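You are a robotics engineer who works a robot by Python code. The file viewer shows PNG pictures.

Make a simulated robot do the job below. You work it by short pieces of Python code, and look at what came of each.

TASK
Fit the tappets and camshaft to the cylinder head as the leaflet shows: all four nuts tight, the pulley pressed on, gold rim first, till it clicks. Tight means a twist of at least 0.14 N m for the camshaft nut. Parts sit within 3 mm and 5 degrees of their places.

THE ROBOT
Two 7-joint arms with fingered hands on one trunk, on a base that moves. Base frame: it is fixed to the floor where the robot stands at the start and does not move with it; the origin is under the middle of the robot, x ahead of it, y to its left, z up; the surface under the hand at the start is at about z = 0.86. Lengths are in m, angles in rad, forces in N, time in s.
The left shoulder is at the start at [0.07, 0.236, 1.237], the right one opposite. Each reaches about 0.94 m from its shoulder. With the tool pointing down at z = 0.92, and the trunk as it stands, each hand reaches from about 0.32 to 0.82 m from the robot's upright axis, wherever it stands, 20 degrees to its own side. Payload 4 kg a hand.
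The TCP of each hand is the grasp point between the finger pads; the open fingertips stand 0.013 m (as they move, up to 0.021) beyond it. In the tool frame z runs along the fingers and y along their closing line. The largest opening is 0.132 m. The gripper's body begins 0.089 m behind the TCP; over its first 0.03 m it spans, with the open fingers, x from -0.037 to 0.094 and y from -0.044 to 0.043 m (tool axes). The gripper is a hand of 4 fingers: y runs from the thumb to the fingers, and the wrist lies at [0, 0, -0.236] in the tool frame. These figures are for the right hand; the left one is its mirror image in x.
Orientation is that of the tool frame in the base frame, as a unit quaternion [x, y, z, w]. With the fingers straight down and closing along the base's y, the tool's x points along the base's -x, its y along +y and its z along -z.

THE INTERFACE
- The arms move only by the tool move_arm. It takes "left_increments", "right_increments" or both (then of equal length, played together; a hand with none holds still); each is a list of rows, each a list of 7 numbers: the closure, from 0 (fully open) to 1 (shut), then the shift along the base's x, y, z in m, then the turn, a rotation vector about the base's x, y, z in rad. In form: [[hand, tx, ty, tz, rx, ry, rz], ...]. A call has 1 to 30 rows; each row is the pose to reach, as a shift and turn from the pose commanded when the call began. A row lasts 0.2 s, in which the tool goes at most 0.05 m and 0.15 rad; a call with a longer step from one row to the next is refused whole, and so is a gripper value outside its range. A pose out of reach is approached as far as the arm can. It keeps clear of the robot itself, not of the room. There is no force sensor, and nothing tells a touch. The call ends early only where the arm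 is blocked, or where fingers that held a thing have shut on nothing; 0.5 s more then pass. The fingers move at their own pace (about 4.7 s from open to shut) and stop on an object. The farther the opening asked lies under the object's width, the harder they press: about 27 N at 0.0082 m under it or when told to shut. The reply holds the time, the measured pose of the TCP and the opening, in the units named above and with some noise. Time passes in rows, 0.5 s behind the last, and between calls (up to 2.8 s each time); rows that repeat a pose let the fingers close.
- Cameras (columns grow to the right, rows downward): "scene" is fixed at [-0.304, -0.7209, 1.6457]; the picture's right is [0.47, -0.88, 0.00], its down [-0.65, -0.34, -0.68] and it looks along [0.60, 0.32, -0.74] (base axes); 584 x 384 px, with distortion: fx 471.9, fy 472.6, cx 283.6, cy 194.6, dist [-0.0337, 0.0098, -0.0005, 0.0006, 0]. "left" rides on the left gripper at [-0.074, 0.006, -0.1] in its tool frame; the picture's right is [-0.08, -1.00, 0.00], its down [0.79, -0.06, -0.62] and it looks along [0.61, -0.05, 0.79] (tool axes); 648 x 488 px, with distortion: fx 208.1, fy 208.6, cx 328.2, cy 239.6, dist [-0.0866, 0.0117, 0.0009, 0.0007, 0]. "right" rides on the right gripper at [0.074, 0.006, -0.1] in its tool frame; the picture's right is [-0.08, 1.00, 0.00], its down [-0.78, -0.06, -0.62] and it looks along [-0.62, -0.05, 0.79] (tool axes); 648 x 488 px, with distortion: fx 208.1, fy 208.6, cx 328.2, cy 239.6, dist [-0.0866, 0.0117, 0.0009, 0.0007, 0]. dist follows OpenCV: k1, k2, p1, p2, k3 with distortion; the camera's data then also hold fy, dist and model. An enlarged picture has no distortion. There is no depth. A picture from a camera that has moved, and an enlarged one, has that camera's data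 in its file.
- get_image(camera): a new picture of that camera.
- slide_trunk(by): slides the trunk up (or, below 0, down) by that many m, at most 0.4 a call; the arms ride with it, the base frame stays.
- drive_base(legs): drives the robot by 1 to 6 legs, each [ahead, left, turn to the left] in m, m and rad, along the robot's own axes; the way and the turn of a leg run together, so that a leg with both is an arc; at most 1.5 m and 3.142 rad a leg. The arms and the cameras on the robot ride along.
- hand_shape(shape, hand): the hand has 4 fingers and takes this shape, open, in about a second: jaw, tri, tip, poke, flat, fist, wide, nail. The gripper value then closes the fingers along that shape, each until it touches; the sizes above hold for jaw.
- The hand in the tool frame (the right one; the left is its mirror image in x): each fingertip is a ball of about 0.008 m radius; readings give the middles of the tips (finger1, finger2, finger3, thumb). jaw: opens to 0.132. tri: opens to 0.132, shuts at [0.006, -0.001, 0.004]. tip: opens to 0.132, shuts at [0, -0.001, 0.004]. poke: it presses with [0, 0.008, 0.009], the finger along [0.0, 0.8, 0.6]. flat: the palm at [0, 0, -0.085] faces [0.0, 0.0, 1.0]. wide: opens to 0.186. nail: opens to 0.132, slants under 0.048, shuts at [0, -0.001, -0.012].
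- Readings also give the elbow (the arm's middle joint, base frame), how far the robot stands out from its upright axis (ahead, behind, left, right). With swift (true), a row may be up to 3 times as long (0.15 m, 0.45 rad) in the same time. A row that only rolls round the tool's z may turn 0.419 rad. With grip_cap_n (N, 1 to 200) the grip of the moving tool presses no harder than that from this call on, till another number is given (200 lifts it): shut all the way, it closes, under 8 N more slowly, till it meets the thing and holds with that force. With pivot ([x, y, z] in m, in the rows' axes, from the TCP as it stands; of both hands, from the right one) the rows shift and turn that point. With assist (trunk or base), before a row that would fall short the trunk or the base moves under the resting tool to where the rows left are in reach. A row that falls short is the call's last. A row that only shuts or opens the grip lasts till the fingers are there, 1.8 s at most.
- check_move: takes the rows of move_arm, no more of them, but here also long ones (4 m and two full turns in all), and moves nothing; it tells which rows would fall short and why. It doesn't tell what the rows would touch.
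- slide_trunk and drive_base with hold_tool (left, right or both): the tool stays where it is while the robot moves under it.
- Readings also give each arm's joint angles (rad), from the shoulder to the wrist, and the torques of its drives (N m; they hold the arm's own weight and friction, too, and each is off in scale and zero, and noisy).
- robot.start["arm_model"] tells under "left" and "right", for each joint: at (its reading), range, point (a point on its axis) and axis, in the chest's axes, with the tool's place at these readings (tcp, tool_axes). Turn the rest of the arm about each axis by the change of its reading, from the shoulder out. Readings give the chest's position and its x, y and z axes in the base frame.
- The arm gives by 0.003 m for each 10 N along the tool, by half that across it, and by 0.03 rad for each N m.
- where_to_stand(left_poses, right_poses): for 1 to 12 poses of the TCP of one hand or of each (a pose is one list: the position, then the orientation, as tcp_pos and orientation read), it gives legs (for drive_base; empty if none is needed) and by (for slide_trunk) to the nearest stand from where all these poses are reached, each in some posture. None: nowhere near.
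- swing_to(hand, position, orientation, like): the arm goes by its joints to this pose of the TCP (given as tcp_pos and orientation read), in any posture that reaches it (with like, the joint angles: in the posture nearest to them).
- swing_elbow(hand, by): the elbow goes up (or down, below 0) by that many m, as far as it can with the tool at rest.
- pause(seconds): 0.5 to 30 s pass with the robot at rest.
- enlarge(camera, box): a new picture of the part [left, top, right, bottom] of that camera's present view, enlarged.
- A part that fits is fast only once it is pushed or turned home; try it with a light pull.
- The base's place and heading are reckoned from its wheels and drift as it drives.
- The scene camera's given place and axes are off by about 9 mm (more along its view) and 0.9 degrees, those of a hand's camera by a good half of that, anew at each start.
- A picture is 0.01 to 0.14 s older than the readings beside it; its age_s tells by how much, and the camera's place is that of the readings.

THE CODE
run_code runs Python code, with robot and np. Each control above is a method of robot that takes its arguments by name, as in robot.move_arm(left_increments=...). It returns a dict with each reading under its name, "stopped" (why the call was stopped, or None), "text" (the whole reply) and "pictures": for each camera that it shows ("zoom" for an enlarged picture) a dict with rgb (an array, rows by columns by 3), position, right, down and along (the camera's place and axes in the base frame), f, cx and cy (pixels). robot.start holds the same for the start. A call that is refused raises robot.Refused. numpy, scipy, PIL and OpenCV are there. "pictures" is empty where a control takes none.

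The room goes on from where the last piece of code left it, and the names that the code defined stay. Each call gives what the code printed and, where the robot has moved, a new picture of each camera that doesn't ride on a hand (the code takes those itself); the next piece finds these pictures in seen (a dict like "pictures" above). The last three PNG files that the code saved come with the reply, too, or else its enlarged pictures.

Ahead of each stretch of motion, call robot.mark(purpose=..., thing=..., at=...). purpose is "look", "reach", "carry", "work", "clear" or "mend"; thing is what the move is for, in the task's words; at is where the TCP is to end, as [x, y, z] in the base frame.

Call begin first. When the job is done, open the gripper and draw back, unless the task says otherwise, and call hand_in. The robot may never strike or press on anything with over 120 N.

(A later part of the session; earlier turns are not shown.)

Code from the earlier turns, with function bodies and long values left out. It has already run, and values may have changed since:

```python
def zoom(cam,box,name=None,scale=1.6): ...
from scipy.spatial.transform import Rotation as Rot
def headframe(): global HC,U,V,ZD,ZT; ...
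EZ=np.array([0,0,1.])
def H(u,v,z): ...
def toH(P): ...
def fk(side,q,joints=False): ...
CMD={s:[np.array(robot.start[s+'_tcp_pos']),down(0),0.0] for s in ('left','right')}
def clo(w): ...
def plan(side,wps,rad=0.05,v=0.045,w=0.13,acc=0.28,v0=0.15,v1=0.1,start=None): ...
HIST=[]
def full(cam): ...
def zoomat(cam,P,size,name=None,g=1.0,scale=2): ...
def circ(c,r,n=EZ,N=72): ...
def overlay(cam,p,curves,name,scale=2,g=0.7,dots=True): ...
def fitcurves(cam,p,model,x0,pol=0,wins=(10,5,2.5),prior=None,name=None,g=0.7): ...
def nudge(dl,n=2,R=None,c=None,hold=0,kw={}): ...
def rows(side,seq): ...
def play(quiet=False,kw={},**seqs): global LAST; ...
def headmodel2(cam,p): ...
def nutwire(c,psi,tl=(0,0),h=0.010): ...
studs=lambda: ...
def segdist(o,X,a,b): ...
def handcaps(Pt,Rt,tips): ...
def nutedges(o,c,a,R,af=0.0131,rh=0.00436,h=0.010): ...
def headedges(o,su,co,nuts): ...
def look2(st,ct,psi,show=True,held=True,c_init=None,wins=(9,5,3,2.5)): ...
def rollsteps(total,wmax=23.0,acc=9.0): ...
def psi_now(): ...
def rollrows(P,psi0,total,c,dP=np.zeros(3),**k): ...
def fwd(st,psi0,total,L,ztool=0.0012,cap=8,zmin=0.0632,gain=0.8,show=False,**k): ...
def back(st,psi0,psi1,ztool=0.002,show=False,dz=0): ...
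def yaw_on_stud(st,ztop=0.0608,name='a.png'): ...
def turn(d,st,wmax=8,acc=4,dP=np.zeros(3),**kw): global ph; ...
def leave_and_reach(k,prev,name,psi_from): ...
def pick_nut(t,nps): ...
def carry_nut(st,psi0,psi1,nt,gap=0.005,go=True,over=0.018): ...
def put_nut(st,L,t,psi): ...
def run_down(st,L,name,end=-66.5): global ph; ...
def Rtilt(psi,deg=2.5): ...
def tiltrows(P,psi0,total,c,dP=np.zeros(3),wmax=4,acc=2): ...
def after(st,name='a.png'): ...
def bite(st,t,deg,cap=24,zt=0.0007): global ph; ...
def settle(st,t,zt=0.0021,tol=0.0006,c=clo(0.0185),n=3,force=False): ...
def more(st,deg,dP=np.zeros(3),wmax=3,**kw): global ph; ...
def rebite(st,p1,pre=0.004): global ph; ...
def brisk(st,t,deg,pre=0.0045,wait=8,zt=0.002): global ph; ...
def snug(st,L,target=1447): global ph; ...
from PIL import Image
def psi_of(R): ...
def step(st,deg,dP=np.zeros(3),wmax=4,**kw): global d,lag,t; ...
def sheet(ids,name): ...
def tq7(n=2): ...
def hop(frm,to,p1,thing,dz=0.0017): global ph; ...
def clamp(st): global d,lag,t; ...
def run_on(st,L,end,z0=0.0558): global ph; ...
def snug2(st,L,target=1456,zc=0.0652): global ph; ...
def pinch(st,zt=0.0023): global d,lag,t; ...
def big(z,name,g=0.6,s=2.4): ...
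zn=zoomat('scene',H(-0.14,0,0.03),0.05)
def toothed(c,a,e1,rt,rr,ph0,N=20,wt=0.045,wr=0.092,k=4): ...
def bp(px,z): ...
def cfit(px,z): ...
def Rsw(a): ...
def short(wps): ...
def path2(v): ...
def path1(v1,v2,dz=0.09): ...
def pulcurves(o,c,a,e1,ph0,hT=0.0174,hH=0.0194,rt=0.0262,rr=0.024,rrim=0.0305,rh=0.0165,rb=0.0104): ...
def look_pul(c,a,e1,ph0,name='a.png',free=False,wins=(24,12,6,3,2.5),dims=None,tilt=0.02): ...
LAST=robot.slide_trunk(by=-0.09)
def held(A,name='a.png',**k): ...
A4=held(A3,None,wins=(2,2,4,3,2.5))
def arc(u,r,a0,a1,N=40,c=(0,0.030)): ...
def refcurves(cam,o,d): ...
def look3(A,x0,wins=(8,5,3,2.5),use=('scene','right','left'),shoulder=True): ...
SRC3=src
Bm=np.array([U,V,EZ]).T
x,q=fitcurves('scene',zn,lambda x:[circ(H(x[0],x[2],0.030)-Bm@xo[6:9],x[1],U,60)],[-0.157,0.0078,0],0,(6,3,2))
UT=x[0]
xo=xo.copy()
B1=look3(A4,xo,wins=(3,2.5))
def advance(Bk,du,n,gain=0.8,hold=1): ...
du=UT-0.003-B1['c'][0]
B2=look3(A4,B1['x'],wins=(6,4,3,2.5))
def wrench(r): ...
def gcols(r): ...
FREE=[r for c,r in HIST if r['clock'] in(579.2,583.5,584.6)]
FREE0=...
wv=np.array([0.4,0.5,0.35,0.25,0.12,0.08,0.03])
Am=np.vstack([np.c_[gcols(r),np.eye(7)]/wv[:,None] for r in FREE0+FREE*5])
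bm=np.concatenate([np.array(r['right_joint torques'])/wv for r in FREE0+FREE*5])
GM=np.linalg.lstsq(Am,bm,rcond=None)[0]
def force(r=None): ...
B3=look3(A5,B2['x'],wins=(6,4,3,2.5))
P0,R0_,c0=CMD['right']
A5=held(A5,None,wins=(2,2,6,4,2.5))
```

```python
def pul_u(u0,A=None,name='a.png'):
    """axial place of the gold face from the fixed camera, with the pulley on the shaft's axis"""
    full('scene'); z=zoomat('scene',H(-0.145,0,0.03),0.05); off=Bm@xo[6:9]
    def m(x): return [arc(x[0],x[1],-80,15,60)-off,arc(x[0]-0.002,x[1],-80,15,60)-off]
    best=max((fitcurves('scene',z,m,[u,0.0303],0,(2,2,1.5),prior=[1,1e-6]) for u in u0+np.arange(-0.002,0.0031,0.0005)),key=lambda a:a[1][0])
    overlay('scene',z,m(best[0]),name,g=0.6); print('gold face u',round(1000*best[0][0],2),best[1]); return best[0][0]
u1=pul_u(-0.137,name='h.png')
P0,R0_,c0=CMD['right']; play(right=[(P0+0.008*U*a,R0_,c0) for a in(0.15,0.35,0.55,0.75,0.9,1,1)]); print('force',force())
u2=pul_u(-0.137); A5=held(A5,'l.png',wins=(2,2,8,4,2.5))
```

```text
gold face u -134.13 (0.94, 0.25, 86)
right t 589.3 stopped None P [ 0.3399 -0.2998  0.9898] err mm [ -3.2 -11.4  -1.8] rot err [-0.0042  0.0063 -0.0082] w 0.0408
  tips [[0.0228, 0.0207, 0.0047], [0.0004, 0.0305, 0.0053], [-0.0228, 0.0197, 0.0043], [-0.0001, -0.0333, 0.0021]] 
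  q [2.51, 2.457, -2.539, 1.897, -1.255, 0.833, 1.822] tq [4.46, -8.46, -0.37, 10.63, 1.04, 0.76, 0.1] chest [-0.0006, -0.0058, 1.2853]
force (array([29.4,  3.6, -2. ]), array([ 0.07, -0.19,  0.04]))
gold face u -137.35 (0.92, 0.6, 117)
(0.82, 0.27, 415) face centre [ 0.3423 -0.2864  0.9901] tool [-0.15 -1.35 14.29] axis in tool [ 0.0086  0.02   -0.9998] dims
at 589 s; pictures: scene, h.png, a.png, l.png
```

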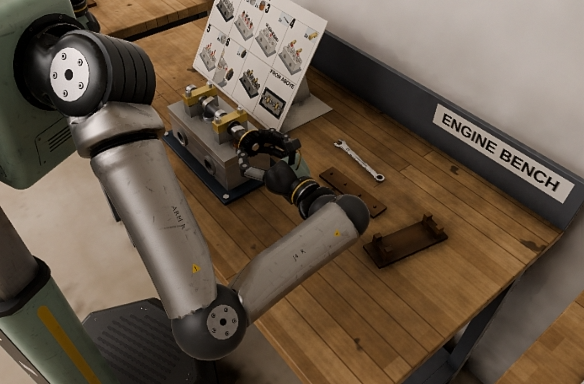

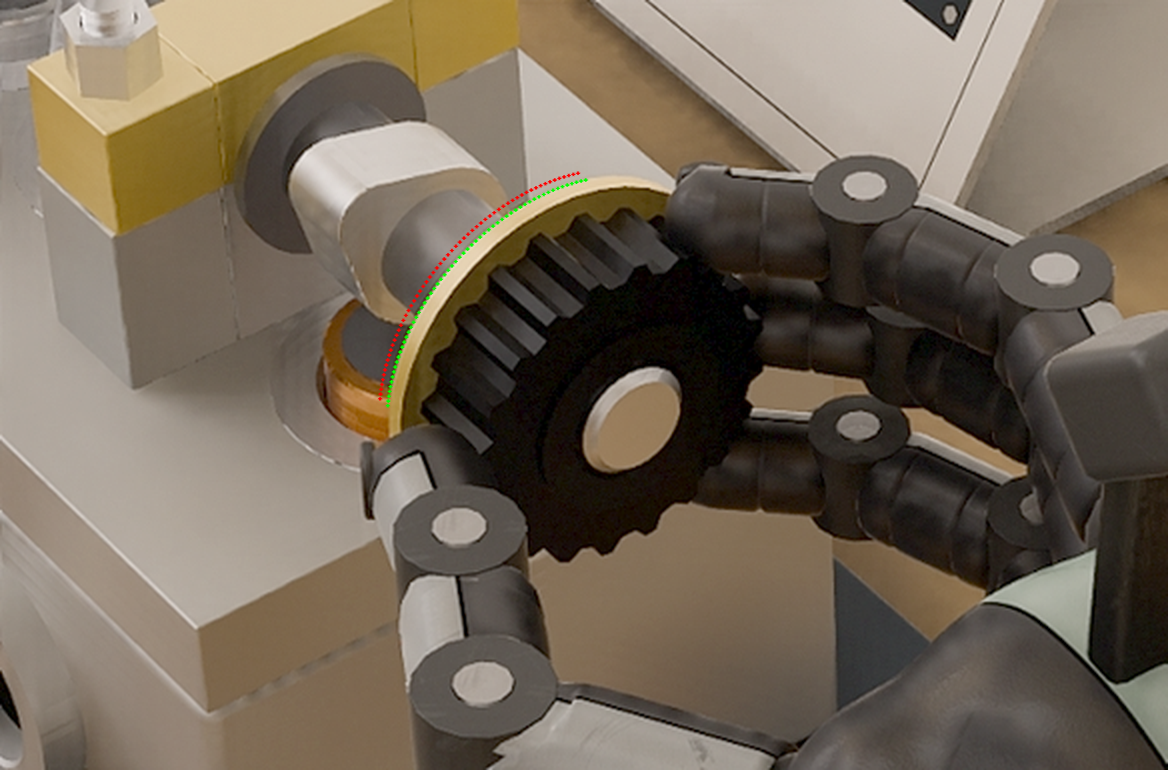

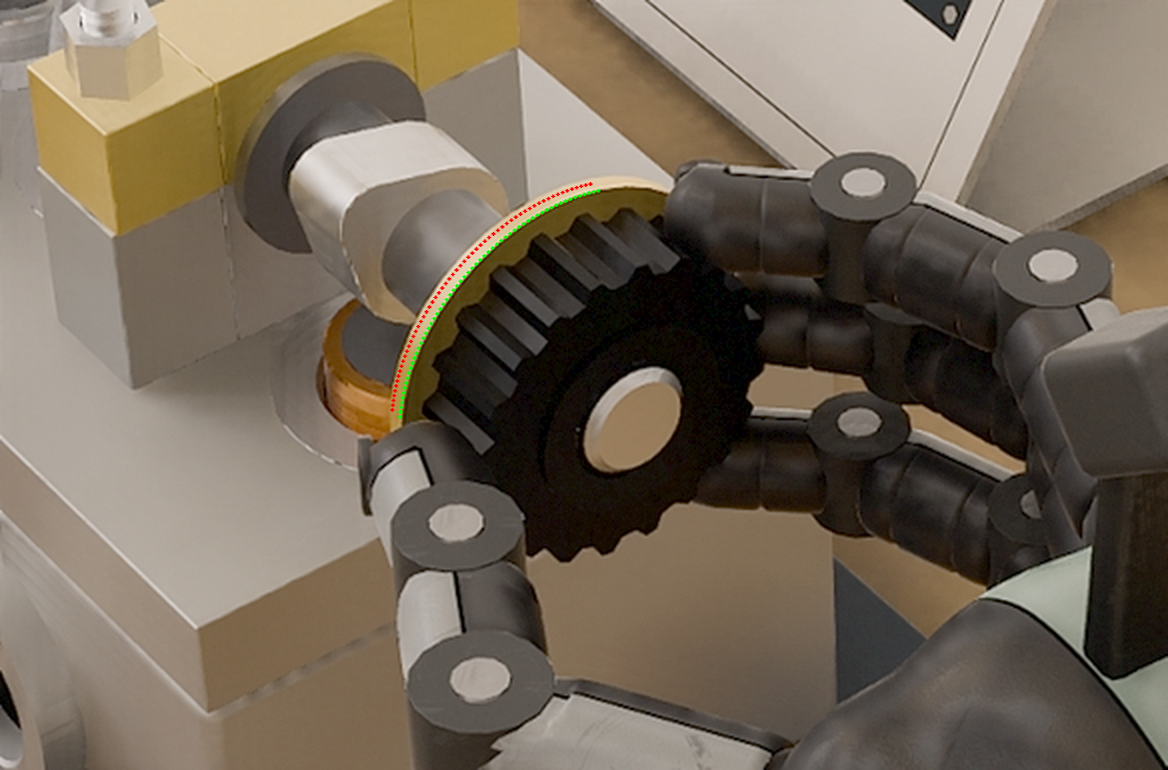

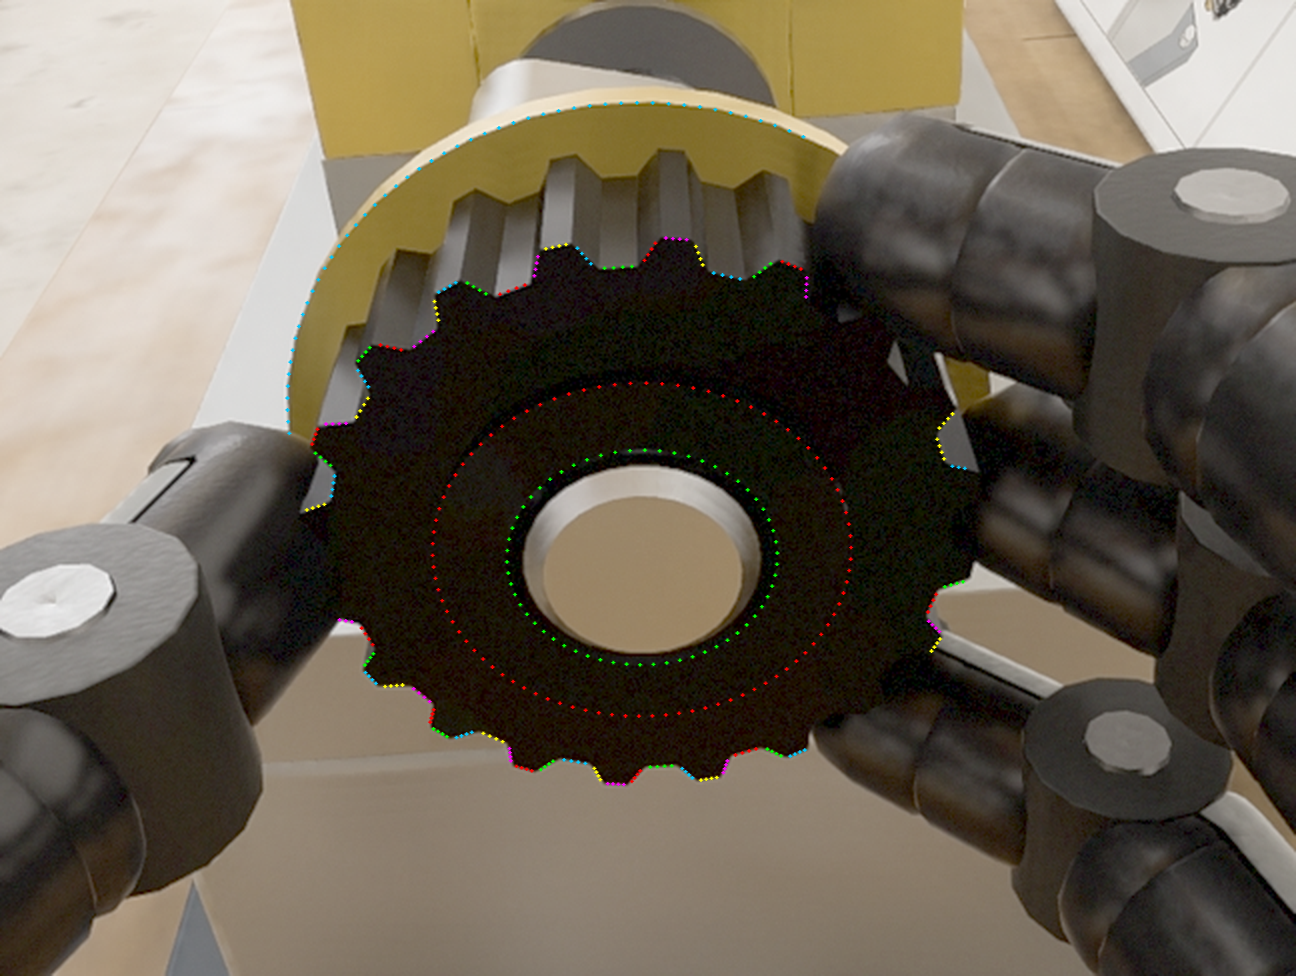

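```python
import inspect
print(CMD['right'])
print(force())
```

```text
[array([ 0.3431, -0.2884,  0.9916]), array([[-0.0063,  0.9143,  0.4051],
       [-0.0144, -0.4051,  0.9141],
       [ 0.9999, -0.0001,  0.0158]]), 1.0]
(array([29.4,  3.6, -2. ]), array([ 0.07, -0.19,  0.04]))
at 589 s; pictures: none, as the robot has not moved
```

```python
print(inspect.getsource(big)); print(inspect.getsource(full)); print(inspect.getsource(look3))
full('scene'); zb=zoomat('scene',H(-0.145,0,0.03),0.05)
tcp_press=np.array(LAST['right']['tcp_pos']) if 'right' in LAST else None
print([k for k in LAST.keys()])
```

```text
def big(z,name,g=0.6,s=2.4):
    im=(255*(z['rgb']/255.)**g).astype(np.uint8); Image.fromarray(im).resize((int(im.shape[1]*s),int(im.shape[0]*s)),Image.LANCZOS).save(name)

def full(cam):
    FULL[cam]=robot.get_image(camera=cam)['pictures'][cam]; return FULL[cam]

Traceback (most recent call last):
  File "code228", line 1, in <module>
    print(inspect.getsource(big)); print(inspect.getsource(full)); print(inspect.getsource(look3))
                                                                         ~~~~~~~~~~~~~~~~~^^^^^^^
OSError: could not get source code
at 589 s; pictures: none, as the robot has not moved
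```

```python
full('scene'); zb=zoomat('scene',H(-0.145,0,0.03),0.05)
P0,R0,c0=CMD['right']; Ppress=P0.copy()
robot.mark(purpose="work",thing="pulley",at=list(map(float,P0-0.014*U)))
r=nudge(-0.0115*U,n=3,hold=1)
print(force())
full('scene'); za=zoomat('scene',H(-0.145,0,0.03),0.05)
print([k for k in LAST.keys()])
```

```text
right t 590.4 stopped None P [ 0.3395 -0.3     0.9896] err mm [ 1.  -1.1 -2. ] rot err [-0.0034  0.0051 -0.0051] w 0.0407
  tips [[0.0228, 0.0207, 0.0047], [0.0004, 0.0305, 0.0053], [-0.0222, 0.0194, 0.0051], [-0.0001, -0.0333, 0.0021]] 
  q [2.471, 2.421, -2.55, 1.894, -1.203, 0.873, 1.829] tq [1.41, -9.78, 4.92, 5.96, 0.86, 1.06, 0.04] chest [0.0017, -0.0019, 1.2851]
(array([ 6.6,  1.9, -0.7]), array([ 0.01, -0.27, -0.02]))
['stopped', 'text', 'clock', 'left_tcp_pos', 'left_orientation', 'left_grip_width', 'left_shape', 'left_fingertips', 'left_joint angles', 'left_joint torques', 'left_elbow', 'right_tcp_pos', 'right_orientation', 'right_grip_width', 'right_shape', 'right_fingertips', 'right_joint angles', 'right_joint torques', 'right_elbow', "right joints allow a turn about the tool's z of", 'trunk travel left (down, up)', 'robot x, y, heading', 'stands out', 'chest position', 'chest axes', 'pictures']
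at 590 s; pictures: scene, 1620_zoom.png, 1623_zoom.png
```

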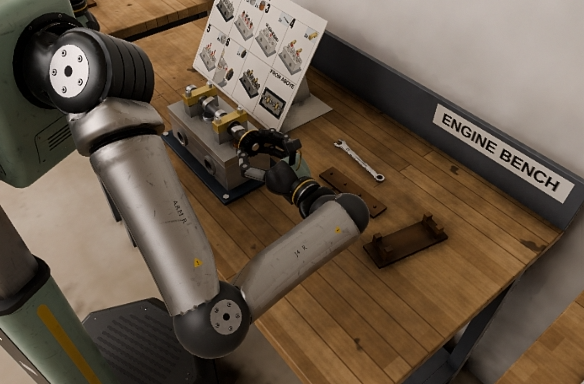

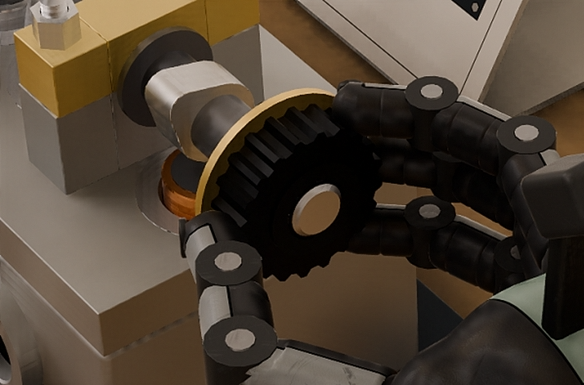

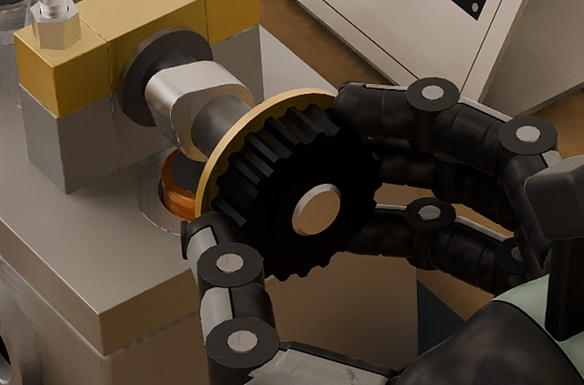

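```python
print(toH(np.array(LAST['right_tcp_pos'])))
r=nudge(-0.005*U,n=2,hold=1)
print(force(), toH(np.array(LAST['right_tcp_pos'])), toH(CMD['right'][0]))
full('scene'); zc=zoomat('scene',H(-0.145,0,0.03),0.05)
```

```text
[-0.1537  0.0016  0.0273]
right t 591.2 stopped None P [ 0.3379 -0.2997  0.99  ] err mm [ 1.4  3.8 -1.6] rot err [-0.0062  0.0067 -0.0039] w 0.0405
  tips [[0.0228, 0.0207, 0.0047], [0.0004, 0.0305, 0.0053], [-0.0222, 0.0194, 0.0051], [-0.0001, -0.0333, 0.0021]] 
  q [2.447, 2.402, -2.553, 1.895, -1.169, 0.89, 1.834] tq [-0.37, -10.17, 6.94, 4.42, 0.57, 1.55, 0.03] chest [0.0035, -0.0018, 1.2847]
(array([-3.2, -0.6,  1.1]), array([ 0.  , -0.34, -0.1 ])) [-0.1541  0.      0.0277] [-0.1581  0.0003  0.0293]
at 591 s; pictures: scene, 1627_zoom.png
```

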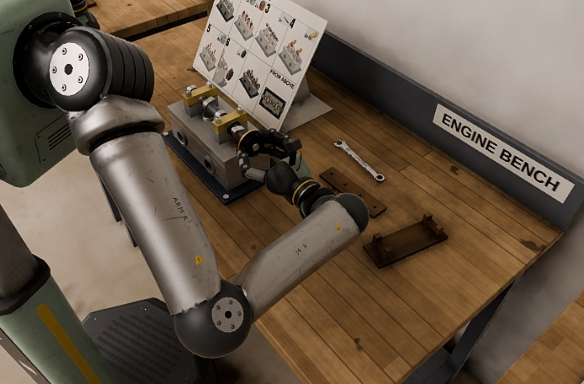

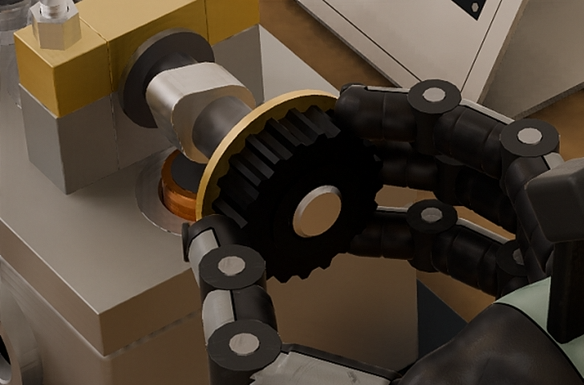

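```python
for c,r in HIST[-14:]:
    try:
        print(round(r['clock'],1), 'cmd u',round(1000*toH(c['right'][0])[0],1),'tcp u',round(1000*toH(np.array(r['right_tcp_pos']))[0],1), force(r)[0])
    except Exception as e: print(e)
import cv2
def sh(a,b,box):
    x0,y0,x1,y1=box
    A=cv2.cvtColor(a['rgb'],cv2.COLOR_RGB2GRAY)[y0:y1,x0:x1].astype(np.float32);B=cv2.cvtColor(b['rgb'],cv2.COLOR_RGB2GRAY)[y0:y1,x0:x1].astype(np.float32)
    w=np.eye(2,3,dtype=np.float32); cv2.findTransformECC(A,B,w,cv2.MOTION_TRANSLATION); return np.round(w[:,2],2)
for nm,box in dict(nose=(280,175,350,245),rim=(215,85,320,150),lobe=(140,55,230,130),cap=(10,10,110,120)).items():
    print(nm,sh(zb,za,box),sh(zb,zc,box))
```

```text
561.3 cmd u -62.1 tcp u -63.1 [ 3.1  0.4 -4.1]
562.9 cmd u -62.1 tcp u -63.2 [  3.7 -12.1  -2.7]
565.8 cmd u -62.9 tcp u -62.9 [ 0.4  0.5 -2.4]
571.3 cmd u -571.5 tcp u -570.2 [ 0.6 -0.4 -0.1]
574.2 cmd u -569.7 tcp u -569.0 [ 0.5 -0.6  1.4]
577.9 cmd u -569.4 tcp u -568.5 [0.  0.4 1.6]
579.2 cmd u -569.4 tcp u -567.6 [-0.6 -0.3  2. ]
583.5 cmd u -189.6 tcp u -190.2 [-0.4  1.   1. ]
584.6 cmd u -177.6 tcp u -177.3 [0.4 1.3 1. ]
586.1 cmd u -165.6 tcp u -165.9 [ 0.6 -0.1  3.8]
587.8 cmd u -149.6 tcp u -154.0 [11.8  1.4 -0.2]
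589.3 cmd u -141.6 tcp u -153.4 [29.4  3.6 -2. ]
590.4 cmd u -153.1 tcp u -153.7 [ 6.6  1.9 -0.7]
591.2 cmd u -158.1 tcp u -154.1 [-3.2 -0.6  1.1]
nose [-0.05 -0.15] [0.75 1.56]
rim [-0.1  -0.12] [0.57 1.42]
lobe [ 0.03 -0.03] [1.23 1.39]
cap [ 0.   -0.04] [ 0.06 -0.02]
at 591 s; pictures: none, as the robot has not moved
```

```python
r=nudge(-0.0035*U,n=2,hold=1)
print(force(), toH(np.array(LAST['right_tcp_pos'])), toH(CMD['right'][0]))
full('scene'); zd=zoomat('scene',H(-0.145,0,0.03),0.05)
for nm,box in dict(nose=(280,175,350,245),rim=(215,85,320,150),lobe=(140,55,230,130),cap=(10,10,110,120)).items():
    try: print(nm,sh(zb,zd,box))
    except Exception as e: print(nm,'fail')
```

```text
right t 592.1 stopped None P [ 0.3375 -0.3001  0.9901] err mm [ 2.4  6.6 -1.5] rot err [-0.005   0.0074 -0.0051] w 0.04
  tips [[0.0228, 0.0215, 0.0054], [0.0004, 0.0305, 0.0053], [-0.0222, 0.0194, 0.0051], [-0.0001, -0.0333, 0.0021]] 
  q [2.443, 2.398, -2.553, 1.894, -1.171, 0.894, 1.833] tq [-0.72, -11.29, 8.33, 2.76, 0.52, 2.07, -0.04] chest [0.0039, 0.0009, 1.2847]
(array([-11.4,  -0.8,   2.4]), array([-0.07, -0.2 ,  0.14])) [-0.1546 -0.0002  0.0278] [-0.1616  0.0003  0.0293]
nose [0.75 1.52]
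rim [0.6  1.38]
lobe [1.23 1.39]
cap [ 0.06 -0.06]
at 592 s; pictures: scene, 1631_zoom.png
```

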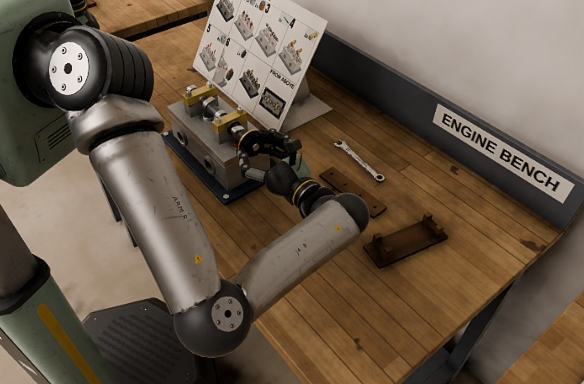

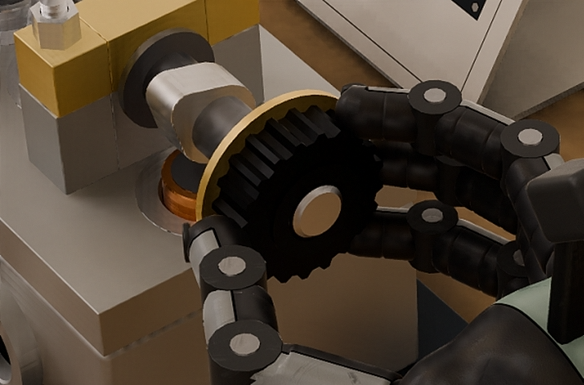

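```python
P0,R0,c0=CMD['right']; Pn=P0+0.007*U
for d,z in ((0.04,0),(0.07,0.02),(0.10,0.05),(0.10,0.08)):
    print(d,z,short([(Pn,R0),(Pn-0.04*U,R0),(Pn-d*U+z*EZ,R0)]))
print(LAST['right_elbow'], LAST['right_grip_width'])
```

```text
0.04 0 every row is in reach
0.07 0.02 every row is in reach
0.1 0.05 every row is in reach
0.1 0.08 every row is in reach
[-0.0674, -0.4809, 1.0848] 0.04
at 592 s; pictures: scene
```

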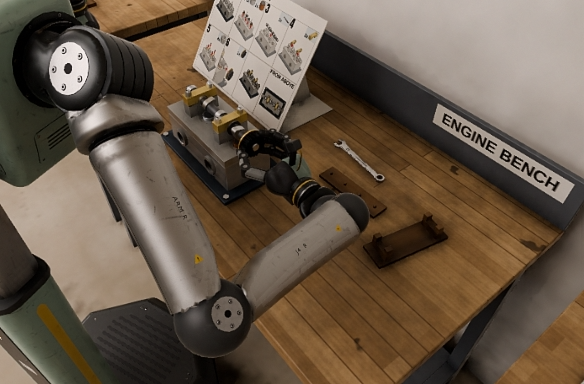

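```python
Pend=Pn-0.10*U+0.05*EZ
robot.mark(purpose="clear",thing="pulley",at=list(map(float,Pend)))
co=clo(0.078)
r=play(right=[(P0+0.004*U,R0,1.0),(Pn,R0,1.0),(Pn,R0,co)])
if r['right_grip_width']>0.066 and not r['stopped']:
    r=play(right=plan('right',[(Pn-0.045*U,R0,co),(Pend,R0,co)],rad=0.02,v=0.03))
full('scene'); ze=zoomat('scene',H(-0.145,0,0.03),0.05)
for nm,box in dict(nose=(280,175,350,245),rim=(215,85,320,150),lobe=(140,55,230,130),cap=(10,10,110,120)).items():
    try: print(nm,sh(zb,ze,box))
    except Exception as e: print(nm,'fail')
zf=zoomat('scene',H(-0.01,0,0.01),0.15); big(zf,'fin_scene.png',0.7,2.2)
big(ze,'fin_pulley.png',0.6,1.8)
p=full('right'); big(p,'fin_right.png',0.7,1.6)
```

```text
right t 594.1 stopped None P [ 0.3395 -0.2978  0.9899] err mm [ 1.6  2.5 -1.7] rot err [-0.0023  0.0058 -0.0039] w 0.0791
  tips [[0.0228, 0.0475, 0.0053], [0.0007, 0.0472, 0.0048], [-0.0231, 0.0477, 0.0048], [0.0008, -0.0499, 0.0039]] 
  q [2.477, 2.421, -2.557, 1.89, -1.204, 0.871, 1.824] tq [0.25, -10.95, 5.51, 4.38, 0.57, 1.06, -0.01] chest [0.003, -0.0007, 1.2868]
right t 595.8 stopped None P [ 0.2996 -0.3922  1.0385] err mm [ 1.4 -0.2 -3.1] rot err [-0.0034  0.0051 -0.0051] w 0.0789
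  tips [[0.0228, 0.0475, 0.0053], [0.0007, 0.0472, 0.0048], [-0.0231, 0.0477, 0.0048], [0.0001, -0.0489, 0.0044]] 
  q [2.145, 2.225, -2.3, 1.792, -1.178, 1.189, 1.778] tq [-0.34, -9.22, 6.71, 2.74, 0.52, 1.15, 0.03] chest [0.0023, -0.0006, 1.2853]
nose [1.1  1.03]
rim [0.6  1.55]
lobe [1.23 1.33]
cap [ 0.06 -0.02]
at 596 s; pictures: scene, fin_scene.png, fin_pulley.png, fin_right.png
```

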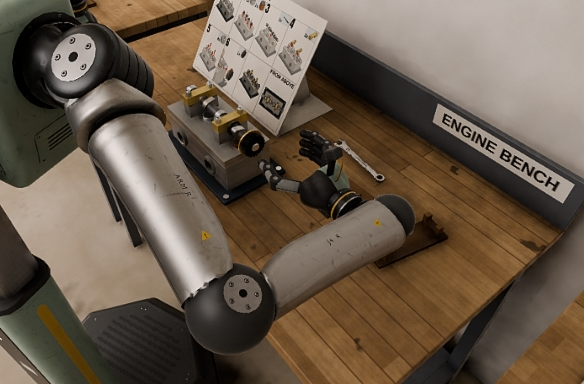

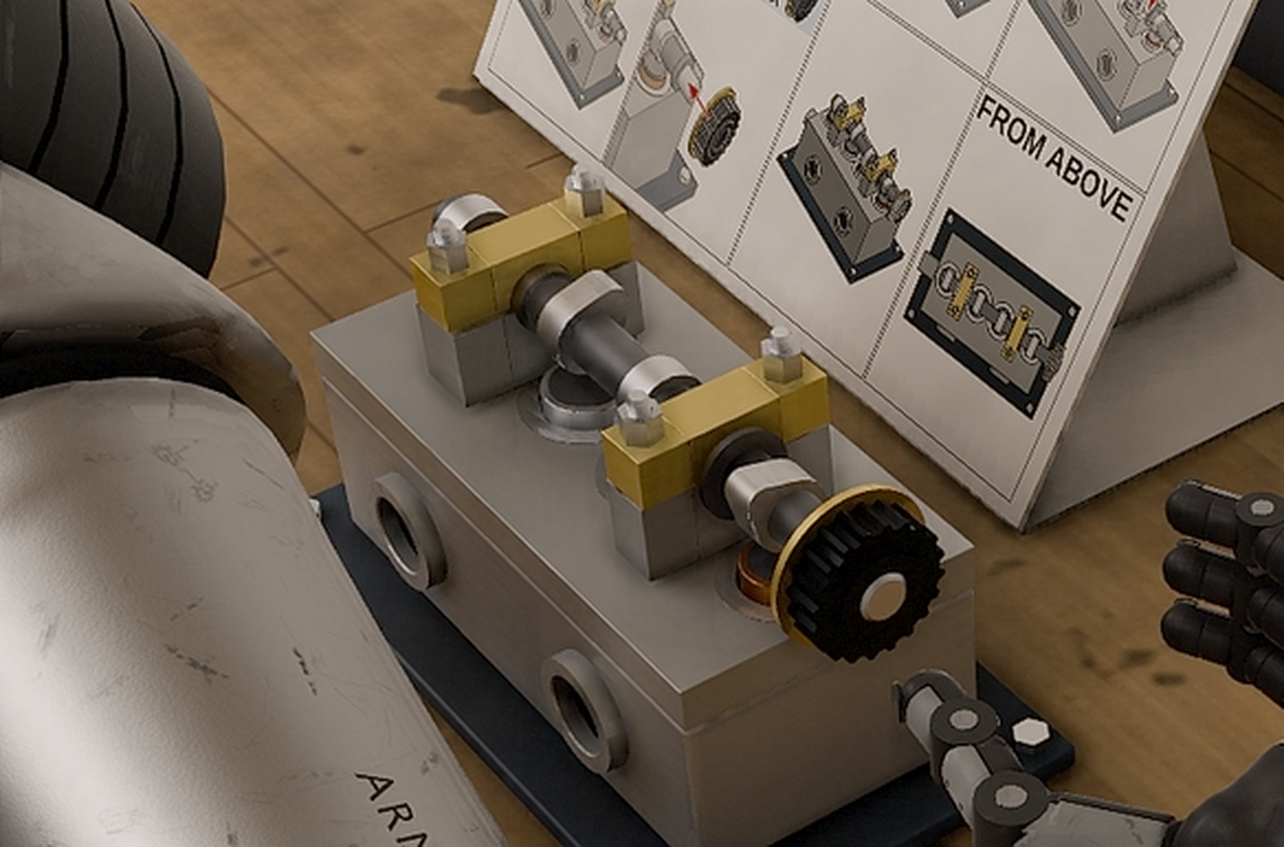

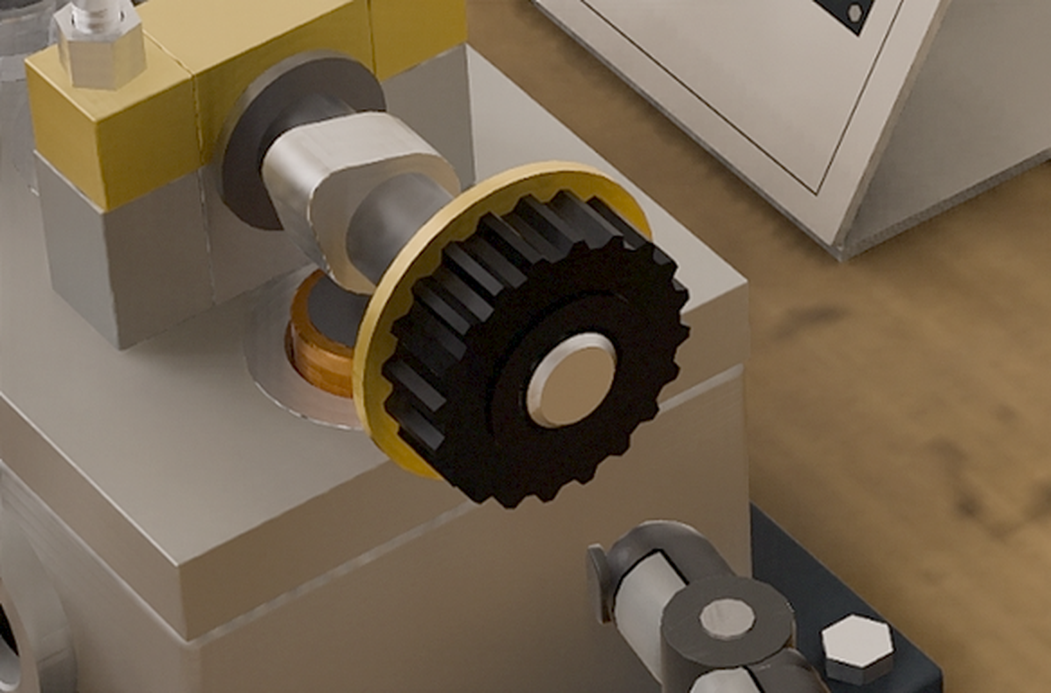

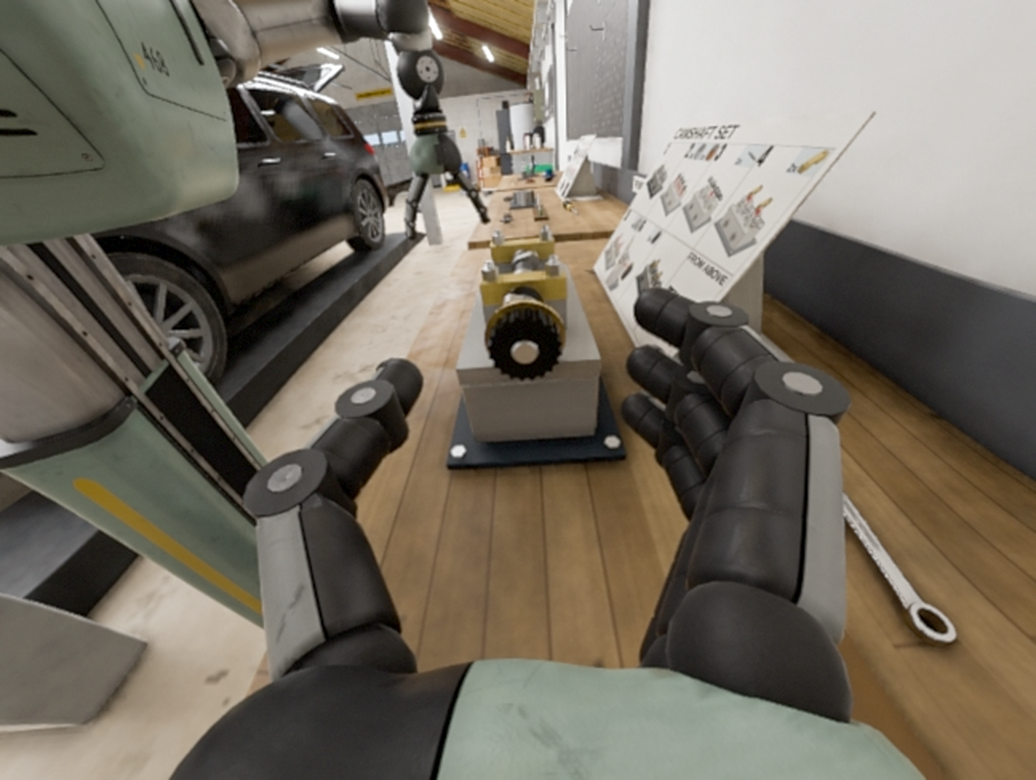

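```python
z1=zoom('scene',[178,78,224,112]); z2=zoom('scene',[208,100,254,136])
im=np.hstack([cv2.resize(z['rgb'],(760,560),interpolation=cv2.INTER_LANCZOS4) for z in (z1,z2)])
Image.fromarray((255*(im/255.)**0.7).astype(np.uint8)).save('fin_nuts.png')
z3=zoom('right',[270,130,385,245]); big(z3,'fin_r.png',0.7,1.7)
z4=zoom('scene',[190,0,335,135]); big(z4,'fin_leaf.png',0.8,2.6)
```

```text
at 596 s; pictures: fin_nuts.png, fin_r.png, fin_leaf.png
```

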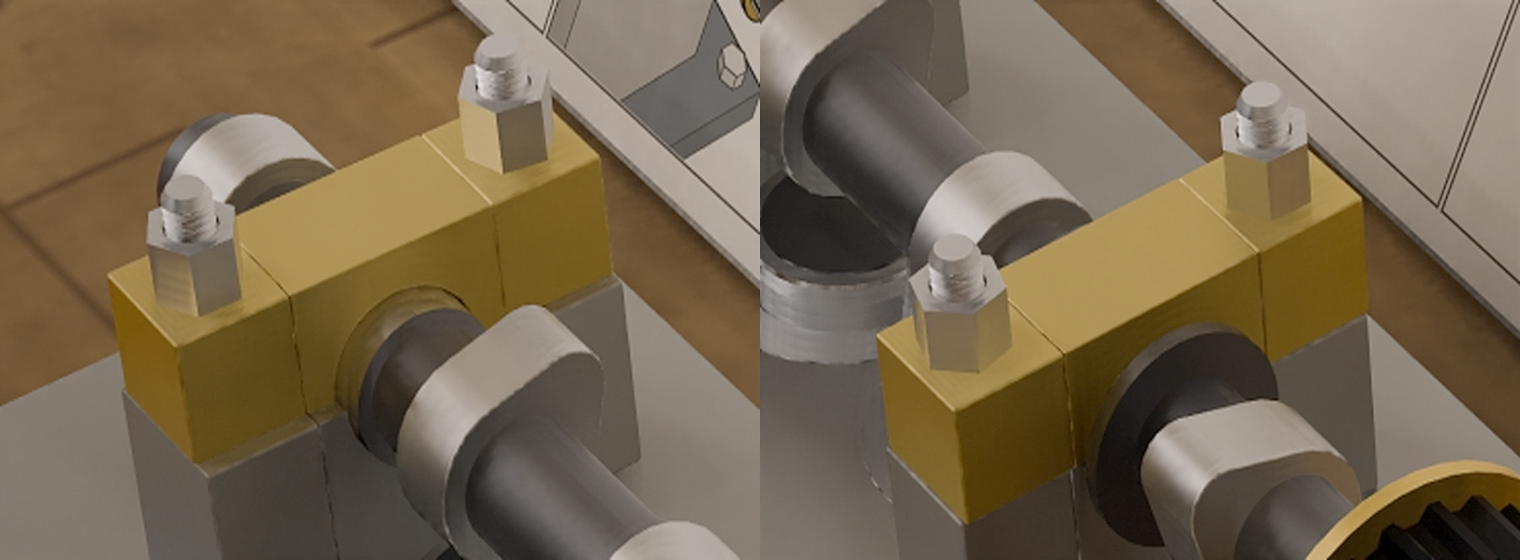

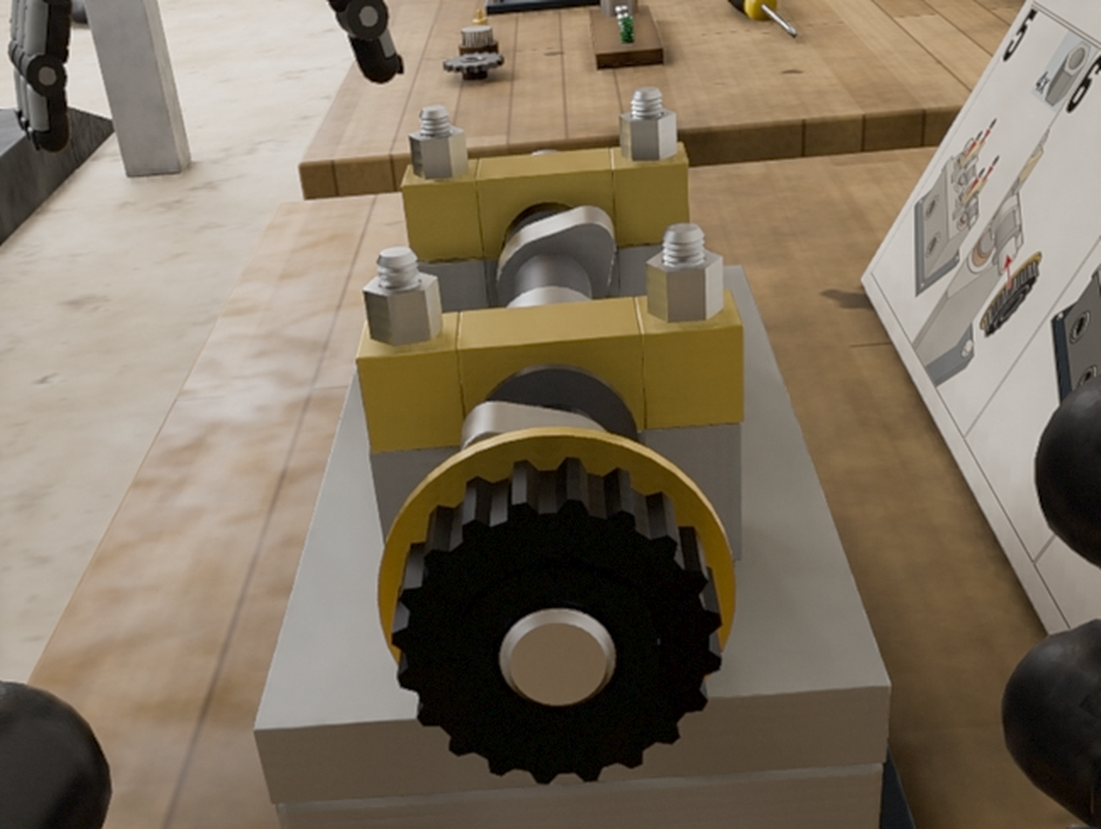

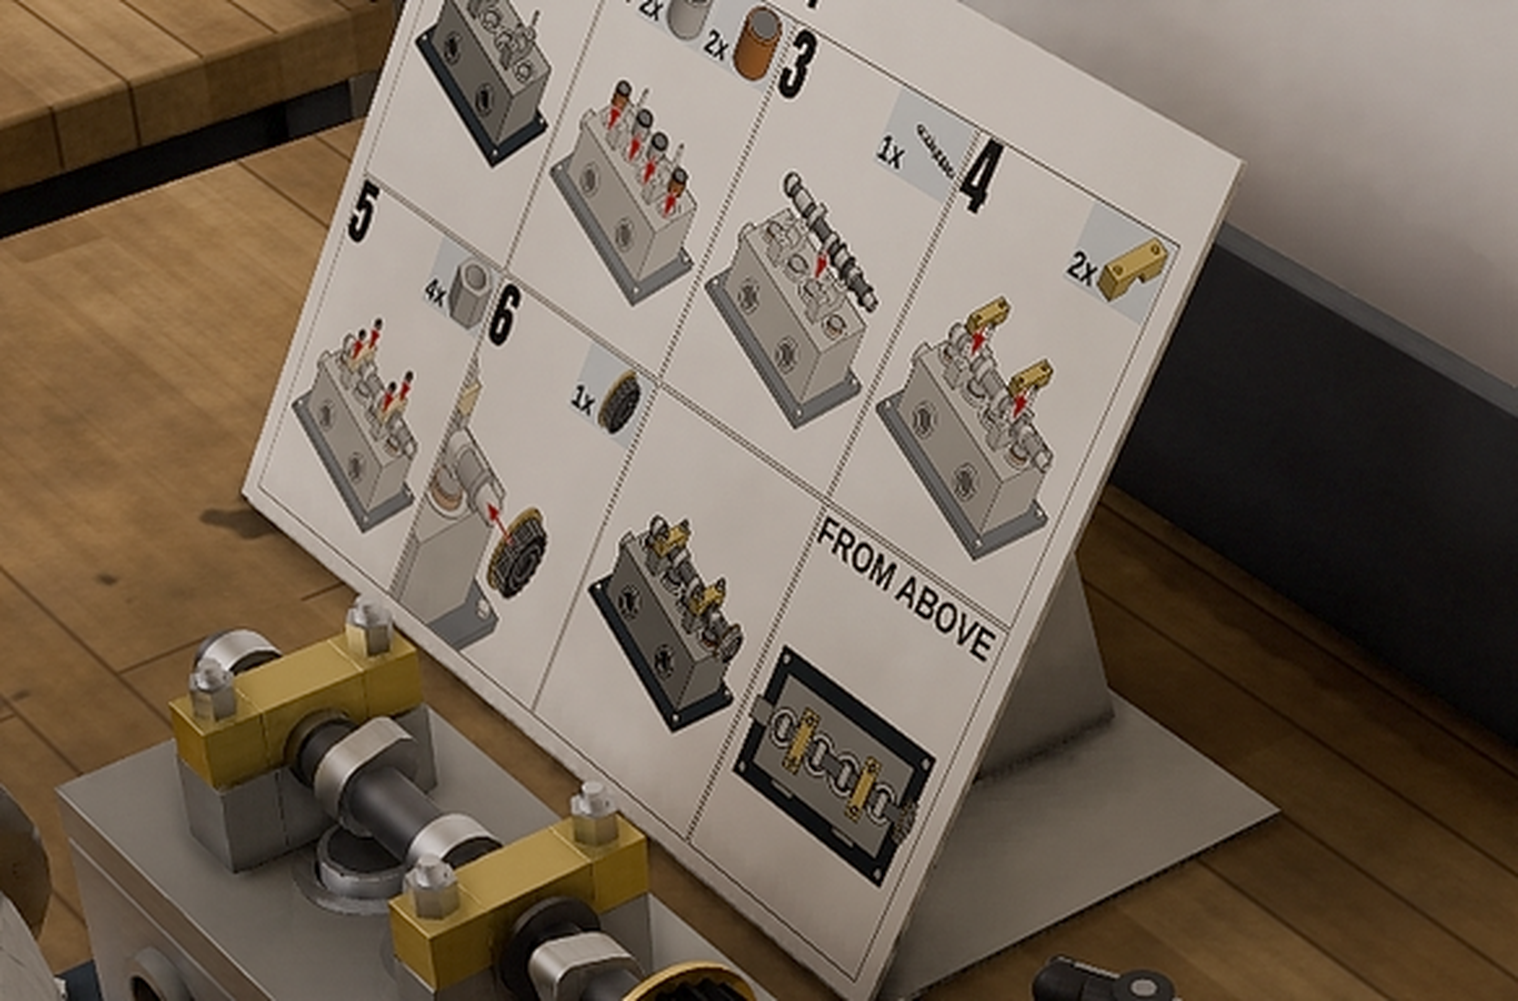

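Request:
hand_in()

```text
Handed in.
```

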